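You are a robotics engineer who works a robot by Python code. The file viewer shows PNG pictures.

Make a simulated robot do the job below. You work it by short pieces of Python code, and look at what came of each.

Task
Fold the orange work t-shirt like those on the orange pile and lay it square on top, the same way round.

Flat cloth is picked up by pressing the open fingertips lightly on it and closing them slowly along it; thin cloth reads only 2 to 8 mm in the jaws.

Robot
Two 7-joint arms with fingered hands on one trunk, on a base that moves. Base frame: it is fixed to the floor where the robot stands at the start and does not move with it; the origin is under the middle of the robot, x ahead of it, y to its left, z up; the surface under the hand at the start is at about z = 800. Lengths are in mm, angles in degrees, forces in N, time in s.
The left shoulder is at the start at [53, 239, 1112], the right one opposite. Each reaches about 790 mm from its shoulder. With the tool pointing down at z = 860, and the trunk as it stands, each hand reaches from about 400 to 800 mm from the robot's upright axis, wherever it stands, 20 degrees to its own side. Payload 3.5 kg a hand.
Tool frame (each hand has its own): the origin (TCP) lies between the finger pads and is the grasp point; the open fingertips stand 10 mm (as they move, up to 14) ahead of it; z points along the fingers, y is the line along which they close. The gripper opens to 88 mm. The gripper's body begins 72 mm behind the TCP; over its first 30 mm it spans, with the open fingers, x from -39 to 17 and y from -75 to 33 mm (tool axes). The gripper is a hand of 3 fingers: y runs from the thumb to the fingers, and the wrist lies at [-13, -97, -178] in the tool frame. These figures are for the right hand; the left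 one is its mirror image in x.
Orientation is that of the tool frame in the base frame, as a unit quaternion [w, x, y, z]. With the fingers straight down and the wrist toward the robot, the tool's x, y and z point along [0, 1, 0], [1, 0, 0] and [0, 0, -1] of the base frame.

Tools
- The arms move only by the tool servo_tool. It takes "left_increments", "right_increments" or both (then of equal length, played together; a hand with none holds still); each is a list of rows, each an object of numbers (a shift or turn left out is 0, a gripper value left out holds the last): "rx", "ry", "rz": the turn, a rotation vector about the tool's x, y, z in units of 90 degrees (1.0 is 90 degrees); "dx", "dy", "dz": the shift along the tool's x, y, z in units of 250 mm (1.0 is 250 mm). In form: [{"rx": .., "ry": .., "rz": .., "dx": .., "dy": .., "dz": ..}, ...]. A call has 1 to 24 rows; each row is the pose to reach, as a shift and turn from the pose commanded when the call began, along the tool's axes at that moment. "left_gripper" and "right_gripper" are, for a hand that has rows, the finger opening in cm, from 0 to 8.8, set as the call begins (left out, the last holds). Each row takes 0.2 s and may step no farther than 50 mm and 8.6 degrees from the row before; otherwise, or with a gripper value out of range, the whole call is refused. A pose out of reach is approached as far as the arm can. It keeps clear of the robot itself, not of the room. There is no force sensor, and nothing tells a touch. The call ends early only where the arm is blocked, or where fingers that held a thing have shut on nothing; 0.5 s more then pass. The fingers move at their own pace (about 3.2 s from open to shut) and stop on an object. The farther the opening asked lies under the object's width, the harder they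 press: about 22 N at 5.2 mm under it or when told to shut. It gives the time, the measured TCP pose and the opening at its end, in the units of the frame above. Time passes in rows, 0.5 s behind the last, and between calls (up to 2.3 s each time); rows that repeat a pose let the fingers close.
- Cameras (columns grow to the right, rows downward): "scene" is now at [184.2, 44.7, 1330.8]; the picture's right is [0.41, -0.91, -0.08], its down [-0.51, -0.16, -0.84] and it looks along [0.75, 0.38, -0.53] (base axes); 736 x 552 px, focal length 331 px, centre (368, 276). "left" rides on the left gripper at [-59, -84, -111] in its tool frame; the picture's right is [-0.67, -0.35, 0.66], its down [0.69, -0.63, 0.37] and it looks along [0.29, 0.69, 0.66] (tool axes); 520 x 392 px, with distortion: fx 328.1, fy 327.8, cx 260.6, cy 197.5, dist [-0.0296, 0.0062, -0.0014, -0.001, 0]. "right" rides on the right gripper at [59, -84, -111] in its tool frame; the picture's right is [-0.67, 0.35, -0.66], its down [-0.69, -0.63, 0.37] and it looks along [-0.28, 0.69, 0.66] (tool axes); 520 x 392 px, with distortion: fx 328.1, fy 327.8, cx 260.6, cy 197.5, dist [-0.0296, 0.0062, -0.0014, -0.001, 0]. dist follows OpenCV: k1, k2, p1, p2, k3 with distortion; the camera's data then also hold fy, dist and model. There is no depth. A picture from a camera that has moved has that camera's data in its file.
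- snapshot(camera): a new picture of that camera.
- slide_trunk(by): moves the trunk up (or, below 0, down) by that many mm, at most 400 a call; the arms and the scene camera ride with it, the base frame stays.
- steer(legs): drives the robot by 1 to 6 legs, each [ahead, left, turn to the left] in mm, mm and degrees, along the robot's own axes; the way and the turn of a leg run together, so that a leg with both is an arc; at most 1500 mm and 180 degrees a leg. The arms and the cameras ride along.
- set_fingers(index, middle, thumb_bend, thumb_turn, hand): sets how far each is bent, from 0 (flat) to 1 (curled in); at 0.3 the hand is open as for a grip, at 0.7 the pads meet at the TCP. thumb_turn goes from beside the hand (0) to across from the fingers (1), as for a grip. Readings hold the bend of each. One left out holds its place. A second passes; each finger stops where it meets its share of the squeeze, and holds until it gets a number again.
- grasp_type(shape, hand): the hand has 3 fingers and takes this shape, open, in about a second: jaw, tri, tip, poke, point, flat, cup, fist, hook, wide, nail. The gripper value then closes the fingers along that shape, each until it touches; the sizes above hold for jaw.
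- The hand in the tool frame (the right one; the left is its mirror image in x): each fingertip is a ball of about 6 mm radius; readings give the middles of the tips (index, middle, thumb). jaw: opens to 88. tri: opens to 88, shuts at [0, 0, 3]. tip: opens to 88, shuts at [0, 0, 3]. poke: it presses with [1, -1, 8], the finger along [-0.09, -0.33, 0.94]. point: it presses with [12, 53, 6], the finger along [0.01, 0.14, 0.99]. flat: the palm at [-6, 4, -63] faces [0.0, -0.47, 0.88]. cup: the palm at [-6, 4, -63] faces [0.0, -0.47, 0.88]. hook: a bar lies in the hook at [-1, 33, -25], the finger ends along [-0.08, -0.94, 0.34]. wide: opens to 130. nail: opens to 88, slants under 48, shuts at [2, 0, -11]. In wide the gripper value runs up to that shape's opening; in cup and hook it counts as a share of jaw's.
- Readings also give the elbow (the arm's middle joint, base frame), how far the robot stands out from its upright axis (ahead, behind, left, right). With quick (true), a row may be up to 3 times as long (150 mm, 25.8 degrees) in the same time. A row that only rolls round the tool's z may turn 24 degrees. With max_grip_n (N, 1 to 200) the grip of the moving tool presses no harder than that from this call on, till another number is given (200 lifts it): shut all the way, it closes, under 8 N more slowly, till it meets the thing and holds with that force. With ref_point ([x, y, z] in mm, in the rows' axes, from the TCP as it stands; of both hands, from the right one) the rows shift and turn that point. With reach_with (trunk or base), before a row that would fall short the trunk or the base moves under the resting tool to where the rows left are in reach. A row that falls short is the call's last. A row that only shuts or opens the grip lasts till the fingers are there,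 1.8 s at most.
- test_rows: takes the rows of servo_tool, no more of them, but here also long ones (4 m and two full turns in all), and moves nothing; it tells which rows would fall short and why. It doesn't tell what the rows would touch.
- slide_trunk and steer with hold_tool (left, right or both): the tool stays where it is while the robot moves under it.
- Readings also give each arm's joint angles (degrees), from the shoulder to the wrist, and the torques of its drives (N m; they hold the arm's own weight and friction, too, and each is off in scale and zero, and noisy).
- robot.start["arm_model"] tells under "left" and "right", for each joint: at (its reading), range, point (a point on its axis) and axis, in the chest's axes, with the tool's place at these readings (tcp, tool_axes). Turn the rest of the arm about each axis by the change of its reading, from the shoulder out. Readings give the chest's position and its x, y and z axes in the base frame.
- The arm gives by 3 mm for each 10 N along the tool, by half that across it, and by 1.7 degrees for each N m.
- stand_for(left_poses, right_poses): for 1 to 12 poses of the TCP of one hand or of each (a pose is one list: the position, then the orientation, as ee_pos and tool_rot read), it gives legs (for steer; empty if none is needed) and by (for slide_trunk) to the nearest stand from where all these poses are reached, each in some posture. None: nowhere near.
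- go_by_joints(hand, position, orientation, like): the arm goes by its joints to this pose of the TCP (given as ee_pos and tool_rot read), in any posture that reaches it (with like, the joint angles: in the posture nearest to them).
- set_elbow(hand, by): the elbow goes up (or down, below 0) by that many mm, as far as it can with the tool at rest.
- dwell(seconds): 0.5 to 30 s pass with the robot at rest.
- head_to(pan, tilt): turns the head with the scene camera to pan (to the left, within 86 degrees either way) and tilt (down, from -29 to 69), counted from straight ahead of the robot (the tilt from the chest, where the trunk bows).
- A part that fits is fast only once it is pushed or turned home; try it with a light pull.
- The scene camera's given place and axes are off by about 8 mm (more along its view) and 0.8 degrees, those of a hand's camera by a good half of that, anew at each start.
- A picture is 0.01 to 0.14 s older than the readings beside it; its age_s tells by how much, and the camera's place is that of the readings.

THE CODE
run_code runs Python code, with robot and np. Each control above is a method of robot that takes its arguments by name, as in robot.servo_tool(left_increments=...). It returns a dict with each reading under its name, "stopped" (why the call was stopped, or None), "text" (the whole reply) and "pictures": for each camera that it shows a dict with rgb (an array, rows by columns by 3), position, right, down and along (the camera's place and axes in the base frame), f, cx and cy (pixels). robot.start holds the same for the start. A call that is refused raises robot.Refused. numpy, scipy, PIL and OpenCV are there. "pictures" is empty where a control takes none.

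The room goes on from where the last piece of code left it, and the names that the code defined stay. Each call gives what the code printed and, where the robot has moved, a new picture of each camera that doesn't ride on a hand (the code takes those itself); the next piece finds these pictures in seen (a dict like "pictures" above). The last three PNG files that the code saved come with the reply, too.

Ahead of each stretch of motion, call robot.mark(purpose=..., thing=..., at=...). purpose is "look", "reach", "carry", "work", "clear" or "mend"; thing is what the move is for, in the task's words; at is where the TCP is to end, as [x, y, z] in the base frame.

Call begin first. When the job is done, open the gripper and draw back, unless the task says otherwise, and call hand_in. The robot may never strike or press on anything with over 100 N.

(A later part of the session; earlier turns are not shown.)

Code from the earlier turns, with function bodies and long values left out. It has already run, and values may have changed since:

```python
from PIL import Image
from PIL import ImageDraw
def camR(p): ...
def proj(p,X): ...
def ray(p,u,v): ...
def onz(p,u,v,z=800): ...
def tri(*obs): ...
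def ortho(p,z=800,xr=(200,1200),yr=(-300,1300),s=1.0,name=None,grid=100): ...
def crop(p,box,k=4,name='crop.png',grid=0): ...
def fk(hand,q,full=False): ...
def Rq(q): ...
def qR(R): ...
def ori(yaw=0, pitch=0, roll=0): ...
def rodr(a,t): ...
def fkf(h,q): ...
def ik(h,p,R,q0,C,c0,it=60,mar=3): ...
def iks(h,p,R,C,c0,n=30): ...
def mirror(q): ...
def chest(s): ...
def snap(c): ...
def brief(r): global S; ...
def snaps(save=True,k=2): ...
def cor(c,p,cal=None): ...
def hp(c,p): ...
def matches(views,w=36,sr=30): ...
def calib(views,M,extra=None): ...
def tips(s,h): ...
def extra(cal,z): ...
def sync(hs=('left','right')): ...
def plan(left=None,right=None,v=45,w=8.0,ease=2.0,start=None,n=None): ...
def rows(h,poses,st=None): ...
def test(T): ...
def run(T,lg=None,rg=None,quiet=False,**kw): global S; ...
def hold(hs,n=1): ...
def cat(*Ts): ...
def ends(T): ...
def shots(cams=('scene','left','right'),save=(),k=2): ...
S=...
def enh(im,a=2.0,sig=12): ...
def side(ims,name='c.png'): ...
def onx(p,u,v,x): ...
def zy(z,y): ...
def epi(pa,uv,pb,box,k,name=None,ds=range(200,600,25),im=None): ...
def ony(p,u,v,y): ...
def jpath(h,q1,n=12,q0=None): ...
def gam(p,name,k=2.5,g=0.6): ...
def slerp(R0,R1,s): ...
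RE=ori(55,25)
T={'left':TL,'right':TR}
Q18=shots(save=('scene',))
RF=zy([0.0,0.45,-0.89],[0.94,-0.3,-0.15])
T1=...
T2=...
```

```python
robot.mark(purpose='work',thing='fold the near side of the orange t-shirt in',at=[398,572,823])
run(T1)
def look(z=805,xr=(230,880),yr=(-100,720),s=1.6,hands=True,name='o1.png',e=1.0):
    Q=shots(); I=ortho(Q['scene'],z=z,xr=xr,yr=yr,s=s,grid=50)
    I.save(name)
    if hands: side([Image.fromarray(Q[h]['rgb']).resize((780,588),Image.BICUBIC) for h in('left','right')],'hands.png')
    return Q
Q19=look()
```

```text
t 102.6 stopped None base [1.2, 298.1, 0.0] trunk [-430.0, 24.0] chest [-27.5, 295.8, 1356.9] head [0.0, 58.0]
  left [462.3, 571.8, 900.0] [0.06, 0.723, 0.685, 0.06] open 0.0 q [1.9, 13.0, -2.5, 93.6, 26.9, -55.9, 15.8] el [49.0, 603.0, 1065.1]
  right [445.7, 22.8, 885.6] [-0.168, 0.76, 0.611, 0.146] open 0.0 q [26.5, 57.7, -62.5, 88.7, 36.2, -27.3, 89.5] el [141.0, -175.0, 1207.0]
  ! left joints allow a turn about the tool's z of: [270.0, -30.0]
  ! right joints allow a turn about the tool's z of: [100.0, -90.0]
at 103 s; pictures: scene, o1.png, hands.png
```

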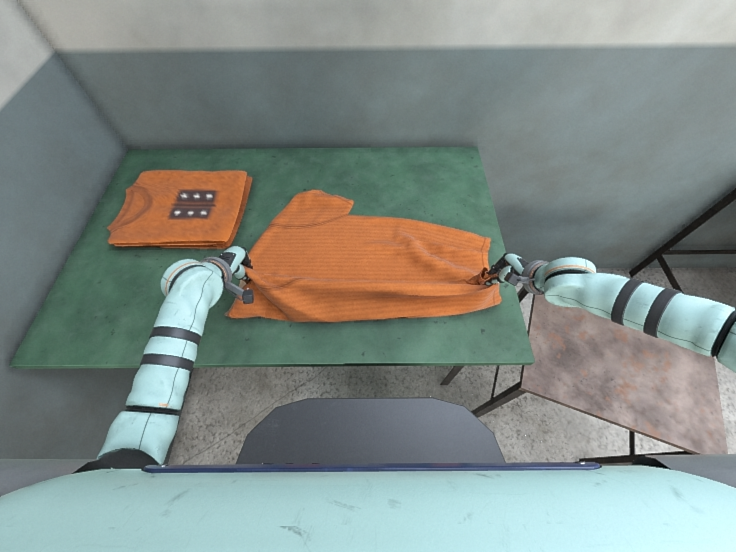

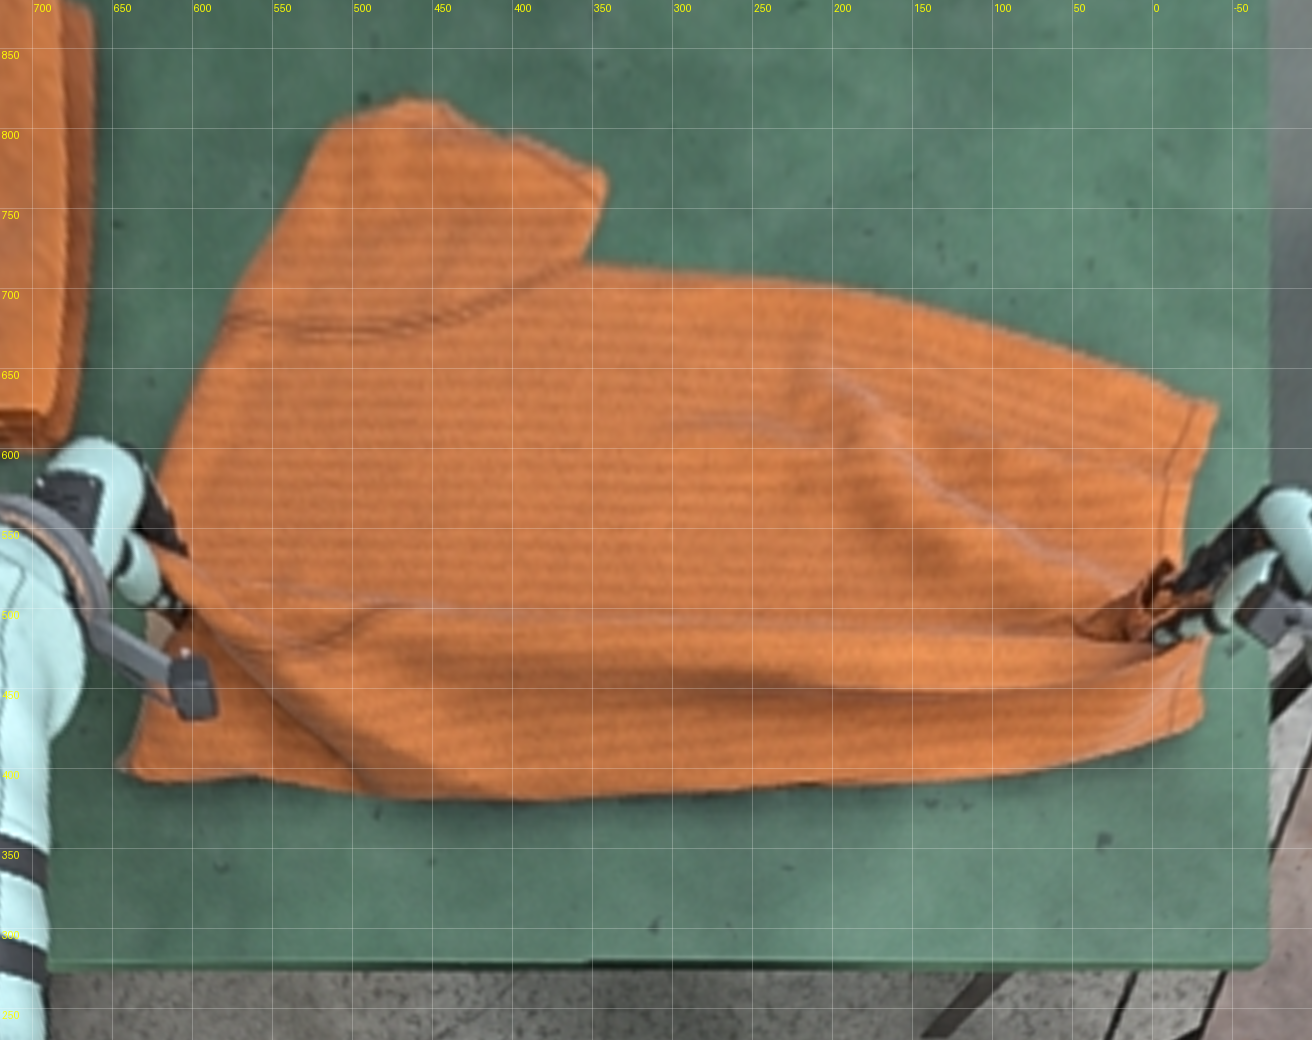

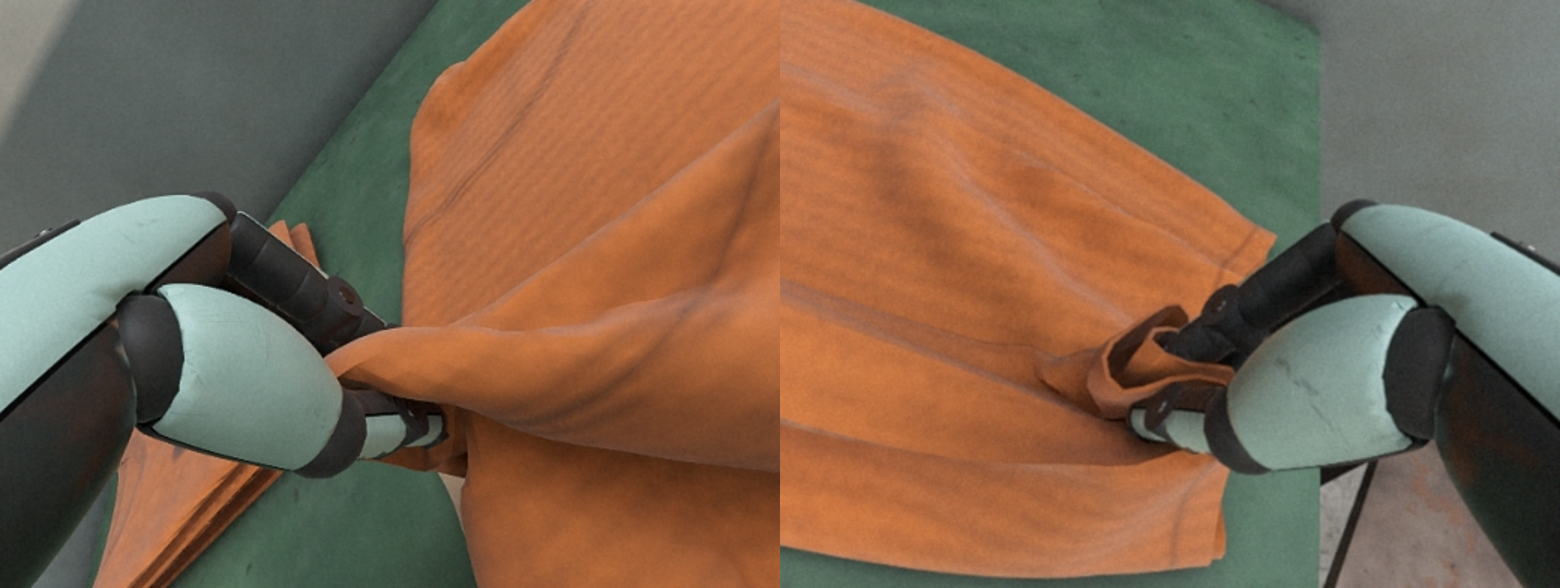

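```python
RM=slerp(RE,RF,0.6)
Ta=plan(left=[([415,570,930],ori(-3,10)),([372,568,932],ori(-3,12))],right=[([360,26,872],slerp(RE,RF,0.7)),([290,30,833],RM)],v=30)
Tb=plan(left=[([420,570,945],ori(-3,10)),([478,572,935],ori(-3,8))],right=[([345,24,885],slerp(RE,RF,0.8)),([430,22,888],RF)],v=32,start=ends(Ta))
Tc=plan(left=[([450,572,880],ori(0,8)),([400,572,824],ori(0,5))],right=[([412,20,858],RF),([386,20,824],RF)],v=25,start=ends(Tb))
T=cat(Ta,Tb,Tc); print([int(np.linalg.norm(a[0]-b[0])) for a,b in zip(T['left'],T['right'])])
r=test(T)
if 'every row' in r['text']:
    robot.mark(purpose='work',thing='fold the near side of the orange t-shirt in',at=[400,572,824])
    run(T)
    Q20=look()
```

```text
[551, 550, 550, 549, 549, 551, 552, 553, 553, 553, 553, 554, 554, 554, 554, 554, 554, 554, 554, 553, 552, 552, 552, 552]
24 rows: every row is in reach
left fingertips at the last pose, as now bent (base frame): [[399.0, 567.0, 823.0], [398.0, 583.0, 824.0], [387.0, 572.0, 821.0]]
right fingertips at the last pose, as now bent (base frame): [[386.0, 29.0, 824.0], [379.0, 17.0, 816.0], [377.0, 26.0, 823.0]]
t 108.7 stopped None base [1.2, 298.1, 0.0] trunk [-430.0, 24.0] chest [-28.6, 295.9, 1356.7] head [0.0, 58.0]
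  left [395.8, 571.8, 826.5] [0.028, 0.707, 0.706, 0.033] open 0.0 q [-6.1, 13.2, -7.2, 89.8, 19.2, -47.1, 20.1] el [4.0, 603.0, 1063.0]
  right [381.5, 23.1, 825.2] [-0.191, 0.796, 0.558, 0.134] open 0.0 q [11.9, 51.3, -53.0, 87.9, 27.9, -30.3, 93.1] el [86.0, -161.0, 1160.0]
  ! left joints allow a turn about the tool's z of: [330.0, -30.0]
  ! right joints allow a turn about the tool's z of: [100.0, -100.0]
at 109 s; pictures: scene, o1.png, hands.png
```

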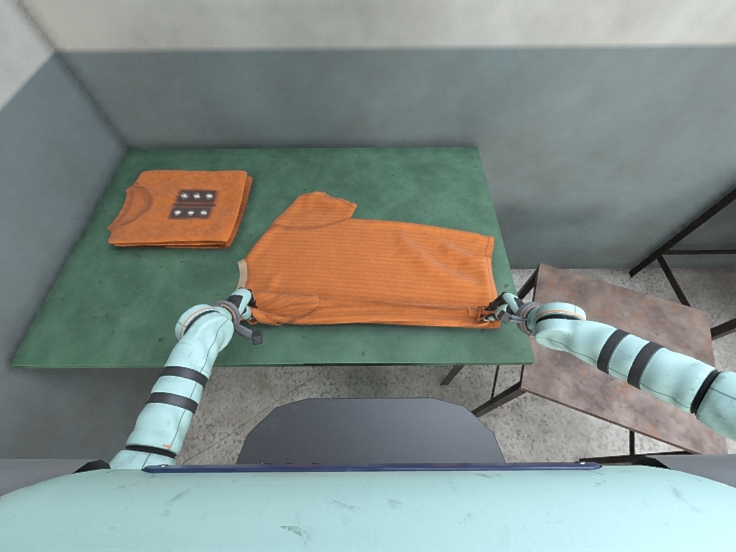

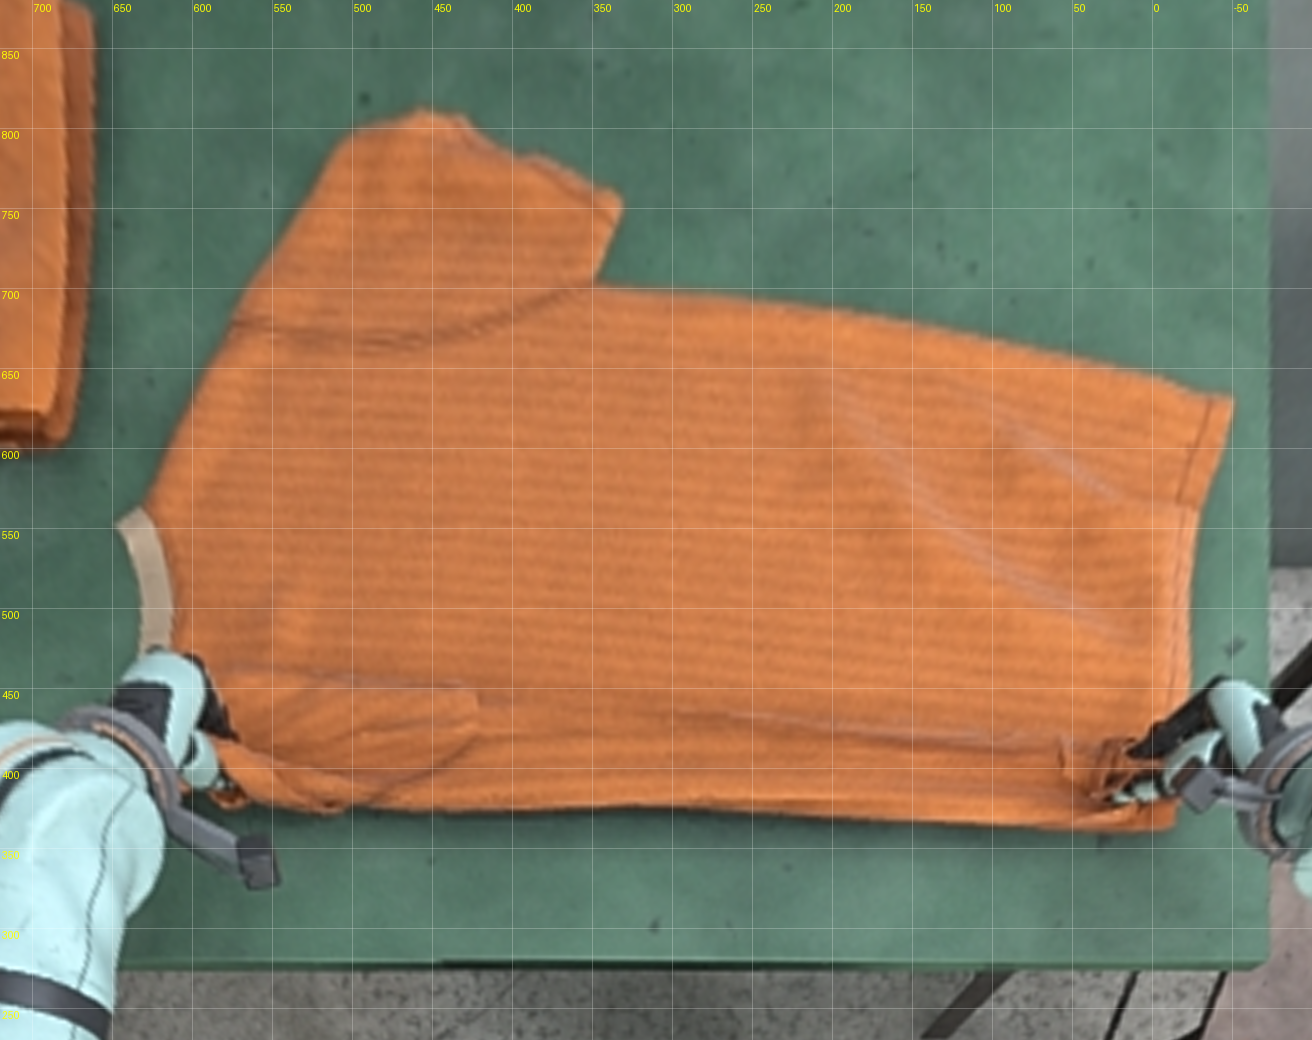

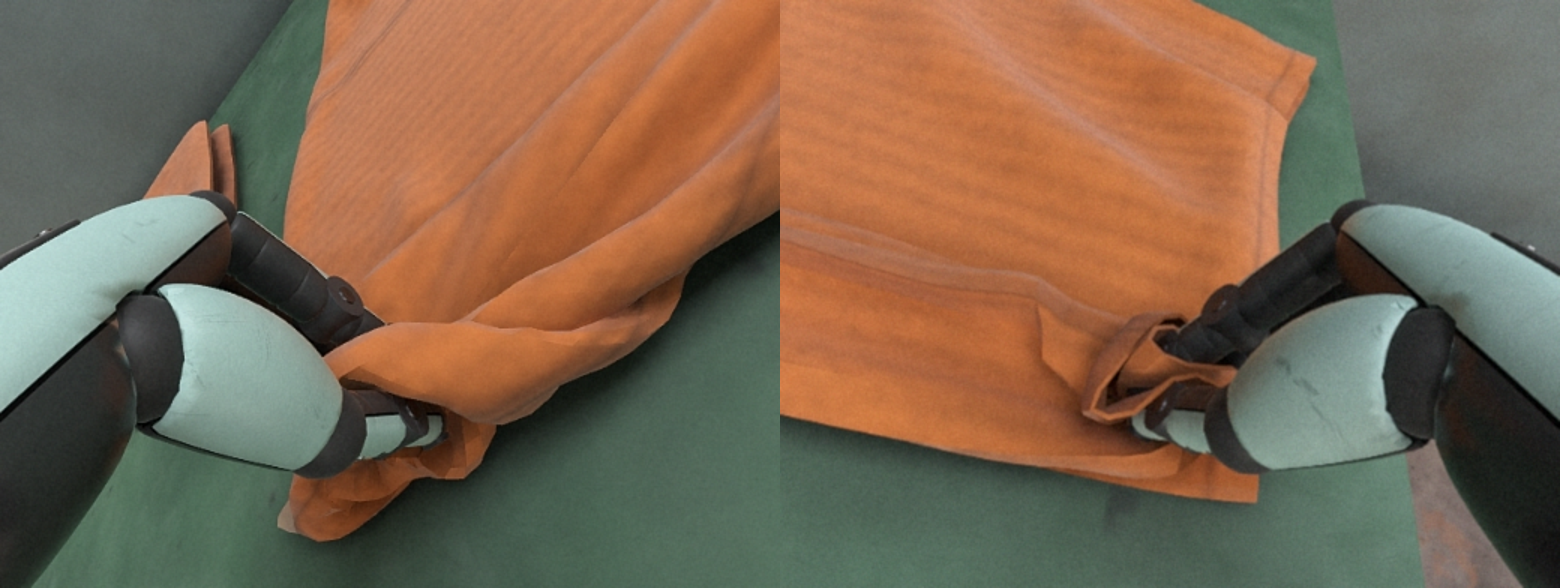

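```python
robot.mark(purpose='mend',thing='pleated near side of the orange t-shirt',at=[284,572,824])
r=robot.slide_trunk(by=-140,hold_tool='both'); brief(r); sync()
RN=ori(80,35)
T=plan(left=[([345,572,850],ori(0,8)),([286,572,826],ori(0,12))],right=[([340,24,850],slerp(RF,RN,0.55)),([288,26,826],RN)],v=25)
r=test(T)
if 'every row' in r['text']:
    run(T); Q21=look(xr=(180,880),s=1.5)
```

```text
t 111.5 stopped None base [1.2, 298.1, 0.0] trunk [-290.0, 164.0] chest [-6.5, 295.9, 1214.5] head [0.0, 58.0]
  left [396.3, 571.7, 827.8] [0.029, 0.707, 0.706, 0.034] open 0.0 q [-5.6, 14.0, -0.7, 121.9, 33.4, -82.2, 30.3] el [7.0, 610.0, 920.0]
  right [382.2, 23.5, 825.8] [-0.191, 0.796, 0.558, 0.133] open 0.0 q [12.9, 71.7, -44.1, 120.1, 40.5, -49.0, 105.3] el [92.0, -220.0, 1104.0]
15 rows: every row is in reach
left fingertips at the last pose, as now bent (base frame): [[289.0, 567.0, 822.0], [288.0, 583.0, 823.0], [277.0, 572.0, 818.0]]
right fingertips at the last pose, as now bent (base frame): [[282.0, 30.0, 824.0], [298.0, 28.0, 821.0], [287.0, 23.0, 820.0]]
t 115.0 stopped None base [1.2, 298.1, 0.0] trunk [-290.0, 164.0] chest [-7.3, 295.5, 1214.5] head [0.0, 58.0]
  left [285.4, 572.0, 825.4] [0.071, 0.704, 0.704, 0.071] open 0.0 q [-31.8, 14.9, -3.4, 135.8, 24.8, -59.2, 22.0] el [-132.0, 603.0, 964.0]
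  right [287.3, 25.8, 824.9] [0.026, 0.084, 0.949, 0.302] open 0.0 q [12.3, 76.6, -56.2, 97.2, -26.5, 58.1, 31.4] el [83.0, -229.0, 1123.0]
  ! left joints allow a turn about the tool's z of: [350.0, -20.0]
  ! right joints allow a turn about the tool's z of: [170.0, -200.0]
at 115 s; pictures: scene, o1.png, hands.png
```

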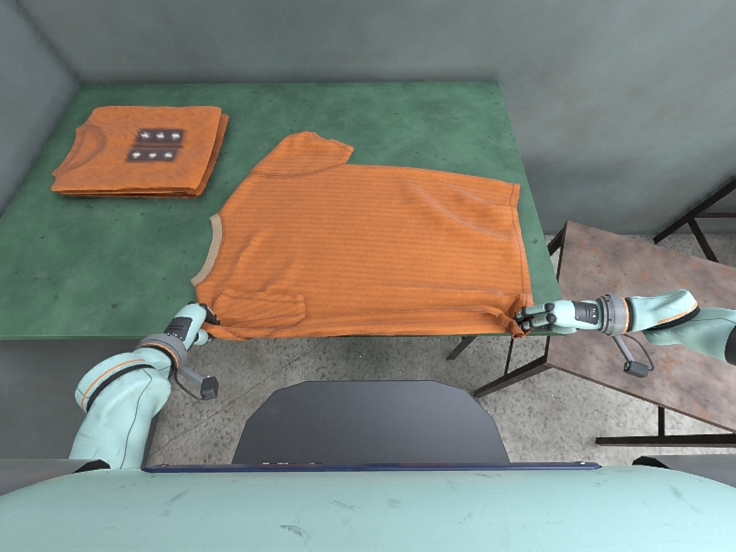

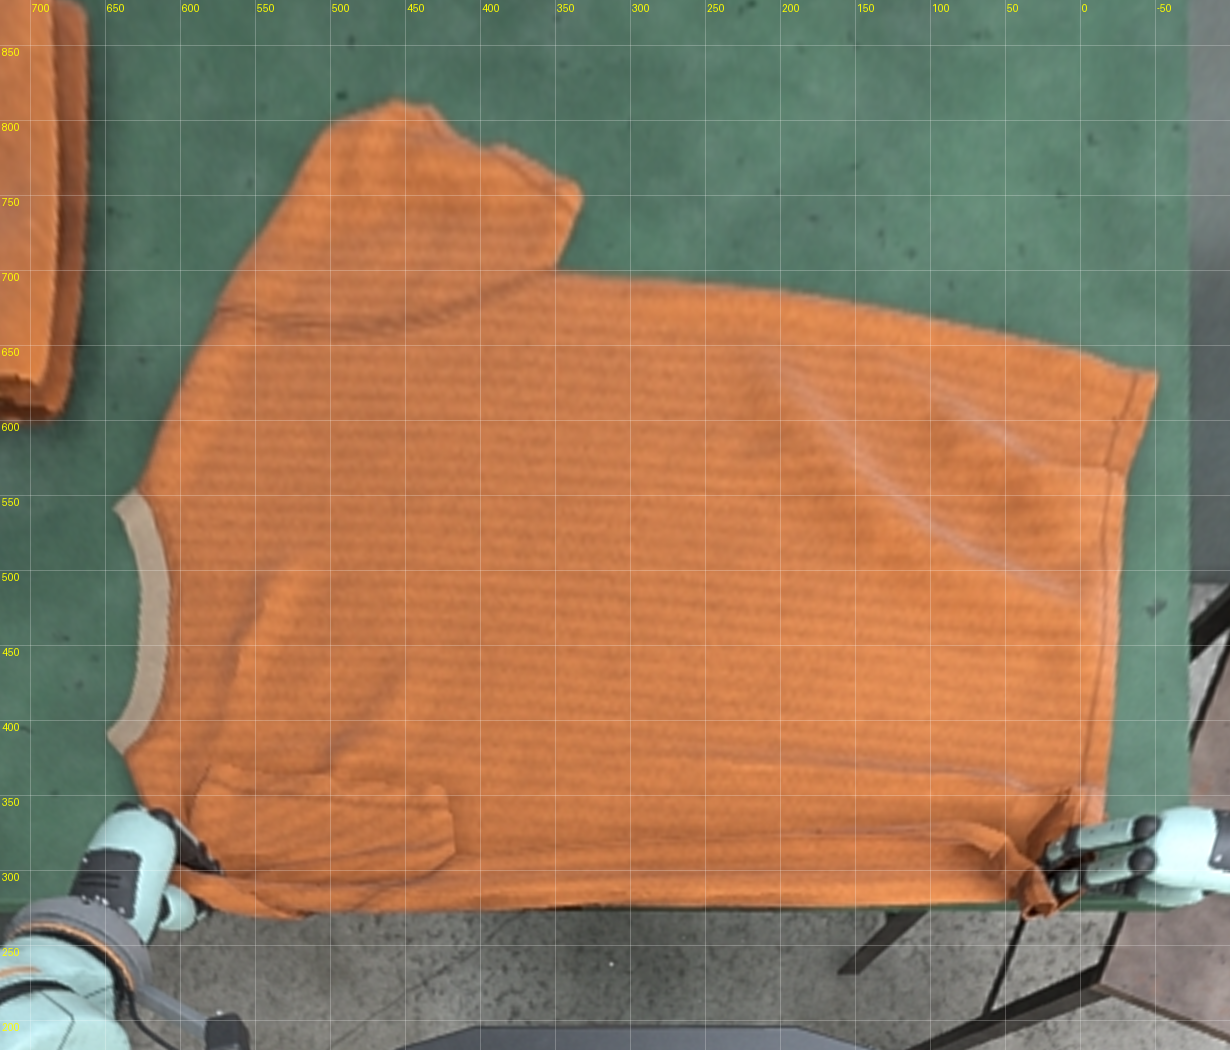

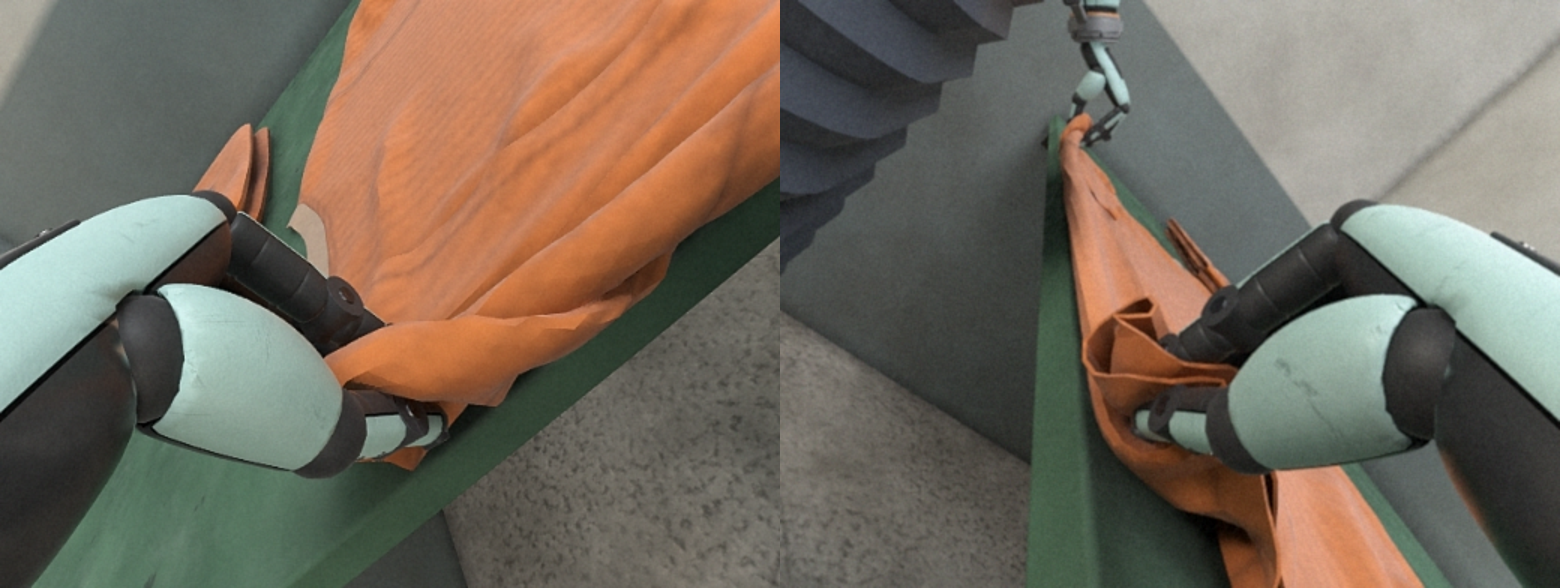

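```python
robot.mark(purpose='mend',thing='pleated near side of the orange t-shirt',at=[258,24,820])
run(plan(left=[([282,574,820],ori(0,12))],right=[([258,24,820],RN)],v=12),quiet=True)
run(hold(['left'],1),lg=3.5,quiet=True)
robot.mark(purpose='reach',thing='near cuff of the orange t-shirt',at=[355,560,875])
T=plan(left=[([288,578,865],ori(0,8)),([350,562,880],ori(0,0))],v=30); run(T,lg=4.0)
Q22=look(xr=(180,880),s=1.5); gam(Q22['left'],'left.png',2,0.9)
```

```text
t 119.9 stopped None base [1.2, 298.1, 0.0] trunk [-290.0, 164.0] chest [-7.0, 295.6, 1214.5] head [0.0, 58.0]
  left [351.3, 561.8, 878.5] [-0.001, 0.707, 0.707, -0.001] open 38.6 q [-6.2, 14.8, 0.0, 135.6, 44.9, -105.8, 42.5] el [4.0, 614.0, 922.0]
  right [257.8, 23.6, 819.1] [0.025, 0.084, 0.949, 0.301] open 0.0 q [7.5, 78.1, -55.5, 99.9, -25.2, 57.2, 27.5] el [67.0, -232.0, 1128.0]
  ! left joints allow a turn about the tool's z of: [300.0, -50.0]
at 120 s; pictures: scene, o1.png, hands.png, left.png
```

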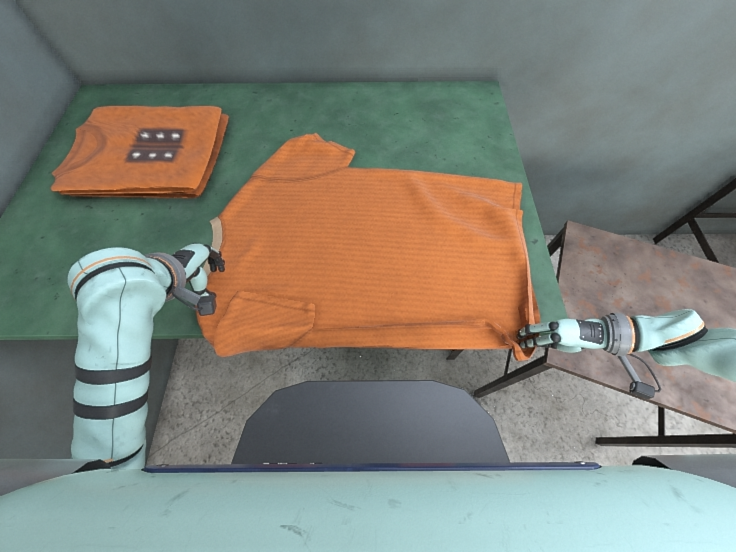

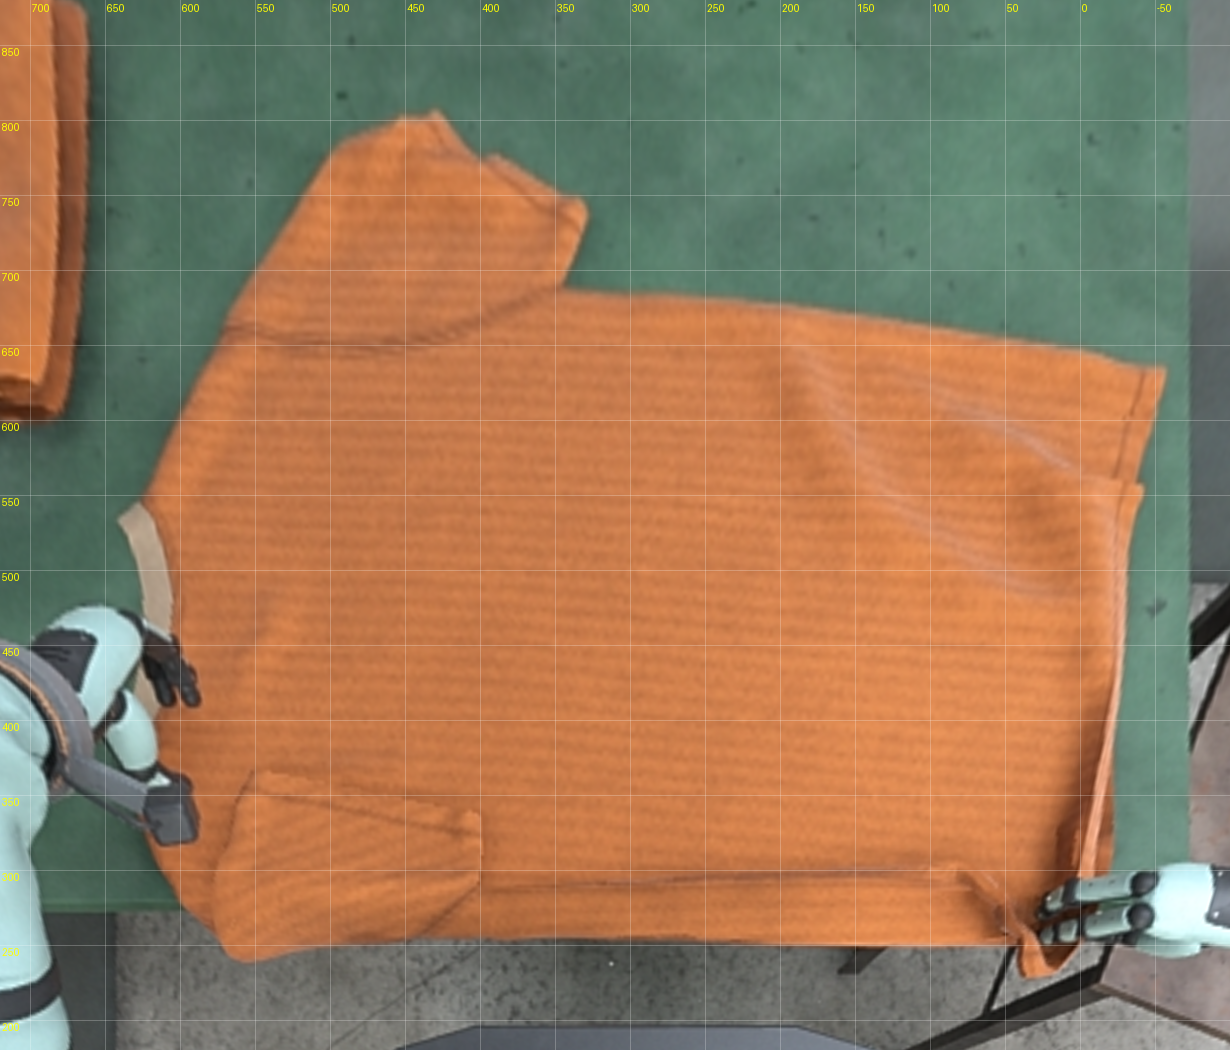

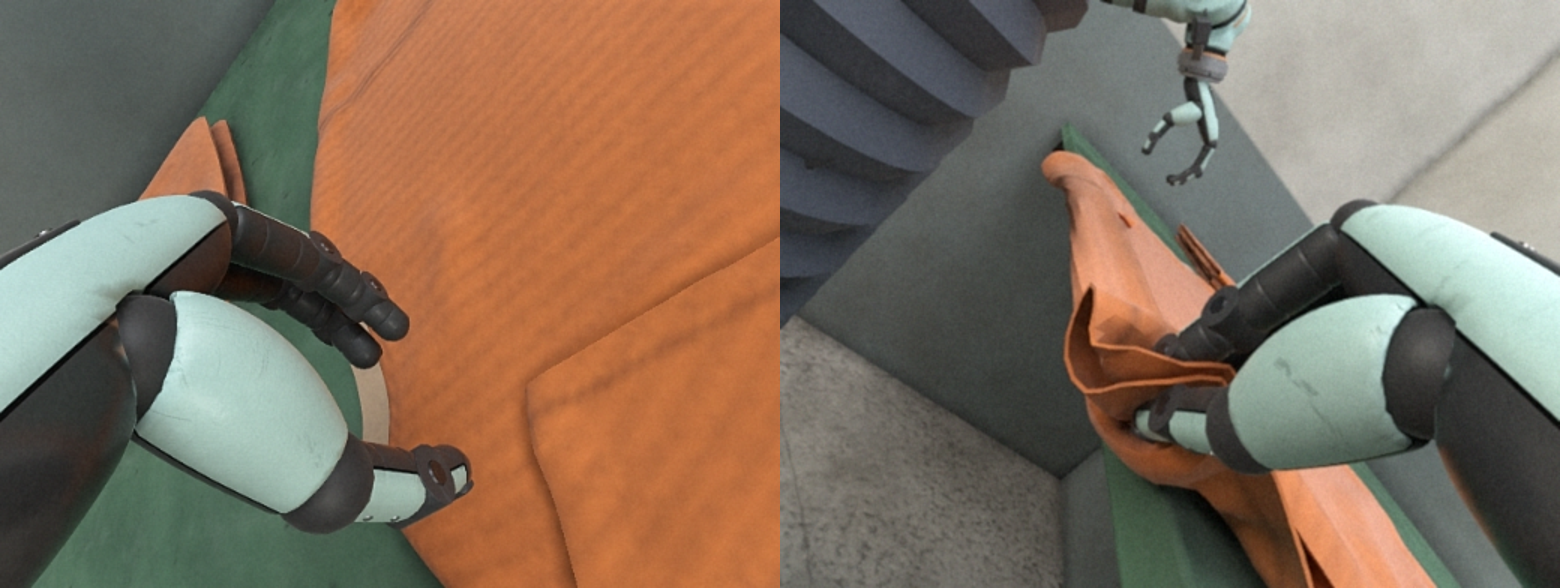

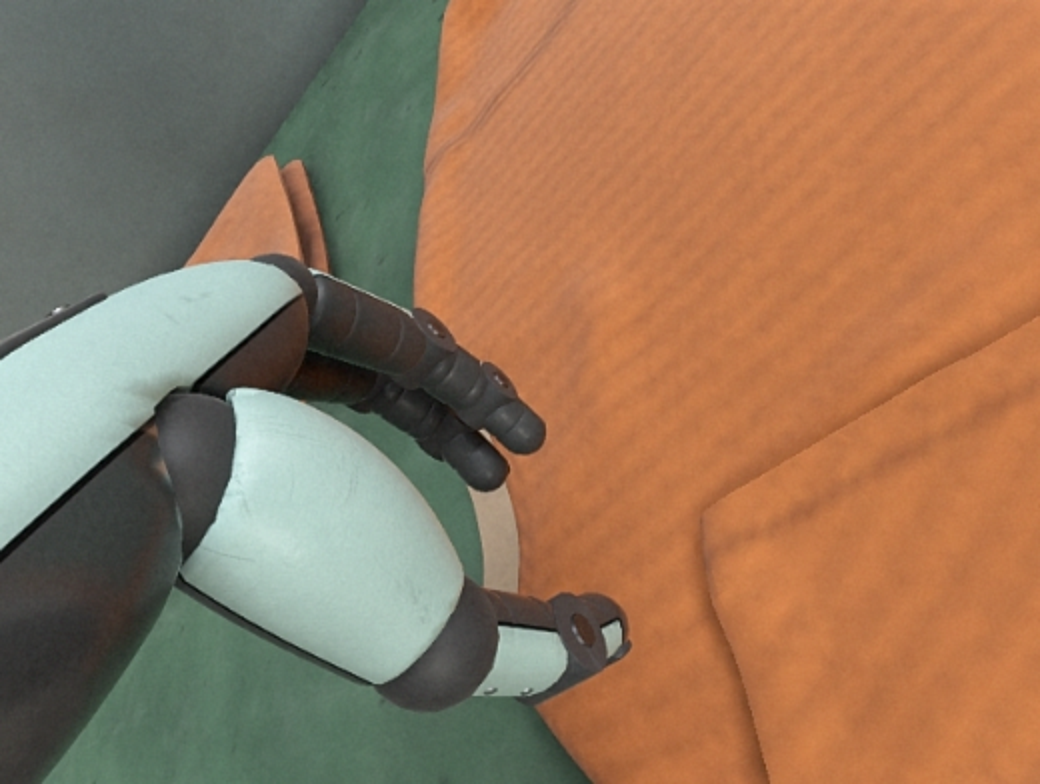

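```python
print(S['left_fingertips'],tips(S,'left').round(1))
box=(215,275,330,360)
im=enh(crop(Q22['scene'],box,8,None,grid=10),2); 
d=ImageDraw.Draw(im)
for z in (800,805,810,815,820):
    X=onz(Q22['left'],352,255,z); u,v=(proj(Q22['scene'],X)-box[:2]+.5)*8; d.ellipse([u-2,v-2,u+2,v+2],fill=(0,255,255)); print(z,X.round(1))
side([im,crop(Q22['right'],(170,80,300,200),5.6,None,grid=10)])
# local check of the two cameras on bare table / collar
for z in(803,806): ortho(Q22['left'],z=z,xr=(280,560),yr=(400,700),s=3,name='o2.png',grid=20)
ortho(Q22['scene'],z=806,xr=(280,560),yr=(400,700),s=3,name='o1.png',grid=20)
```

```text
[[-5.1, 25.1, 3.7], [9.4, 24.8, 3.1], [-0.1, -27.2, 2.2]] [[376.4 556.7 874.7]
 [376.1 571.2 875.3]
 [324.1 561.7 876.4]]
800 [369.6 550.3 800. ]
805 [367. 549. 805.]
810 [364.3 547.7 810. ]
815 [361.7 546.5 815. ]
820 [359.  545.2 820. ]
at 120 s; pictures: c.png, o2.png, o1.png
```

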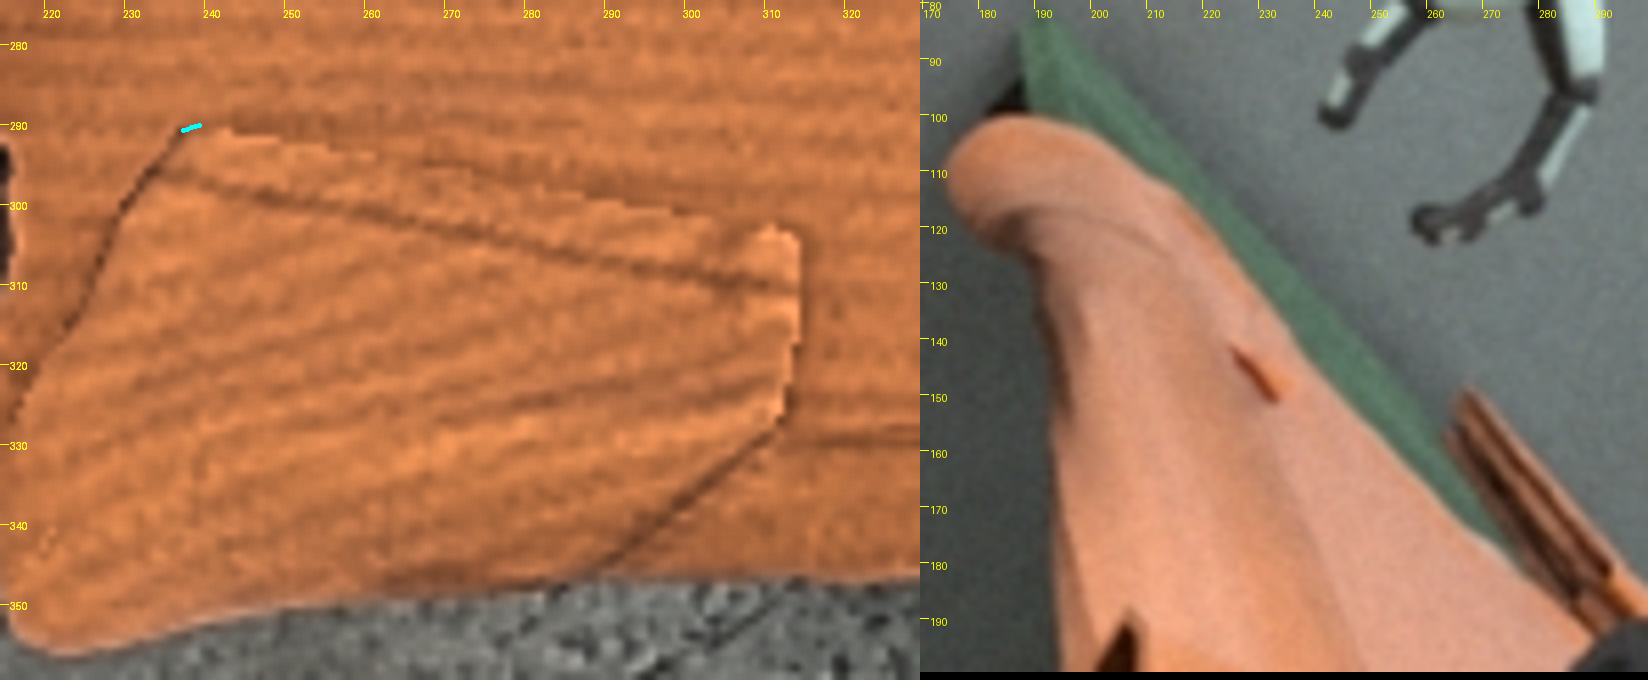

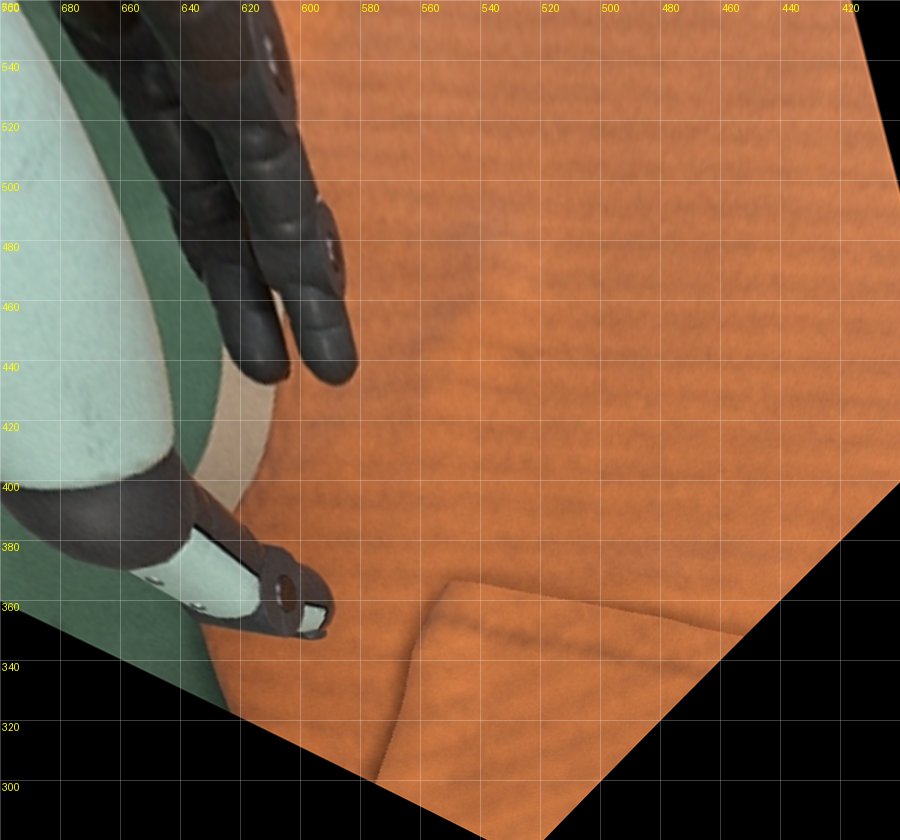

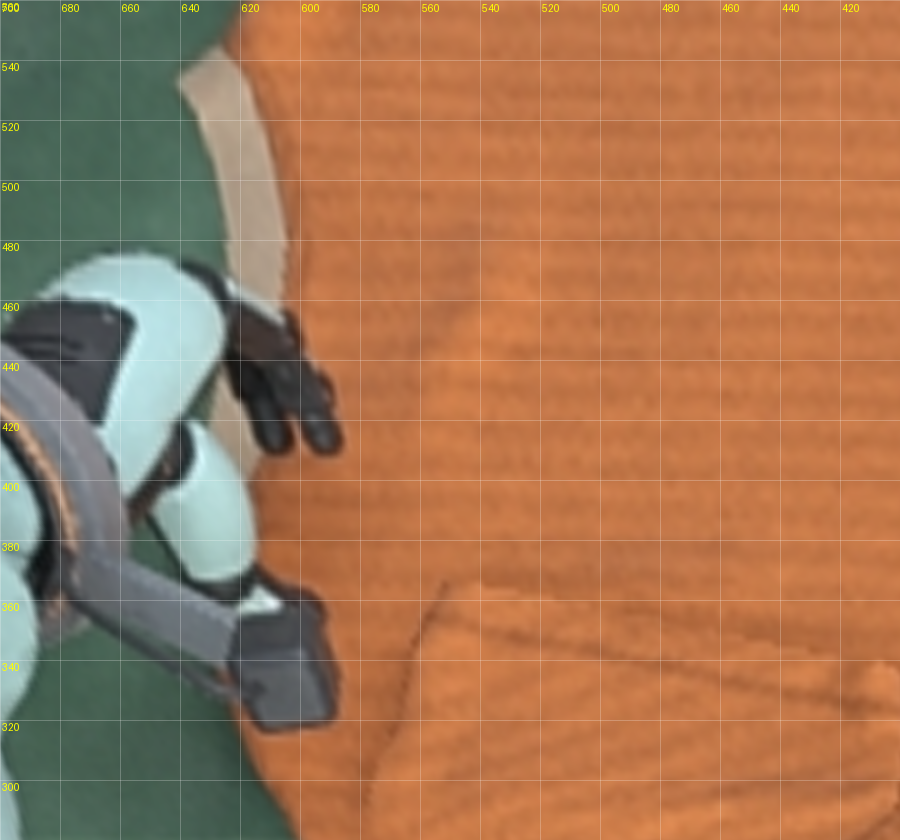

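```python
robot.mark(purpose='reach',thing='near cuff of the orange t-shirt',at=[336,534,816])
run(plan(left=[([338,536,845],ori(0,0)),([336,534,816],ori(0,0))],v=22),quiet=True)
print(S['left_ee_pos'],S['left_fingertips'])
run(hold(['left'],1),lg=0,quiet=True); print(S['left_ee_pos'],S['left_opening'],S['left_fingertips'])
robot.mark(purpose='work',thing='fold the near side of the orange t-shirt in',at=[345,533,845])
run(plan(left=[[345,533,845]],v=15))
Q23=look(xr=(180,880),s=1.5); gam(Q23['left'],'left.png',2,0.9)
```

```text
[337.1, 533.9, 814.8] [[-5.1, 25.1, 3.7], [9.4, 24.8, 3.1], [-0.1, -27.2, 2.2]]
[337.0, 533.9, 815.0] 0.0 [[-5.7, -0.7, 3.1], [9.1, -0.3, 2.3], [0.4, -11.9, 2.7]]
t 125.3 stopped None base [1.2, 298.1, 0.0] trunk [-290.0, 164.0] chest [-7.0, 295.4, 1214.5] head [0.0, 58.0]
  left [346.2, 533.0, 843.3] [0.001, 0.707, 0.707, -0.003] open 0.0 q [-9.5, 12.7, -6.9, 132.0, 34.2, -96.2, 40.7] el [-14.0, 600.0, 921.0]
  right [257.8, 23.4, 819.0] [0.025, 0.084, 0.949, 0.301] open 0.0 q [7.5, 78.1, -55.5, 99.9, -25.2, 57.2, 27.5] el [67.0, -232.0, 1128.0]
  ! left joints allow a turn about the tool's z of: [300.0, -30.0]
at 125 s; pictures: scene, o1.png, hands.png, left.png
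```

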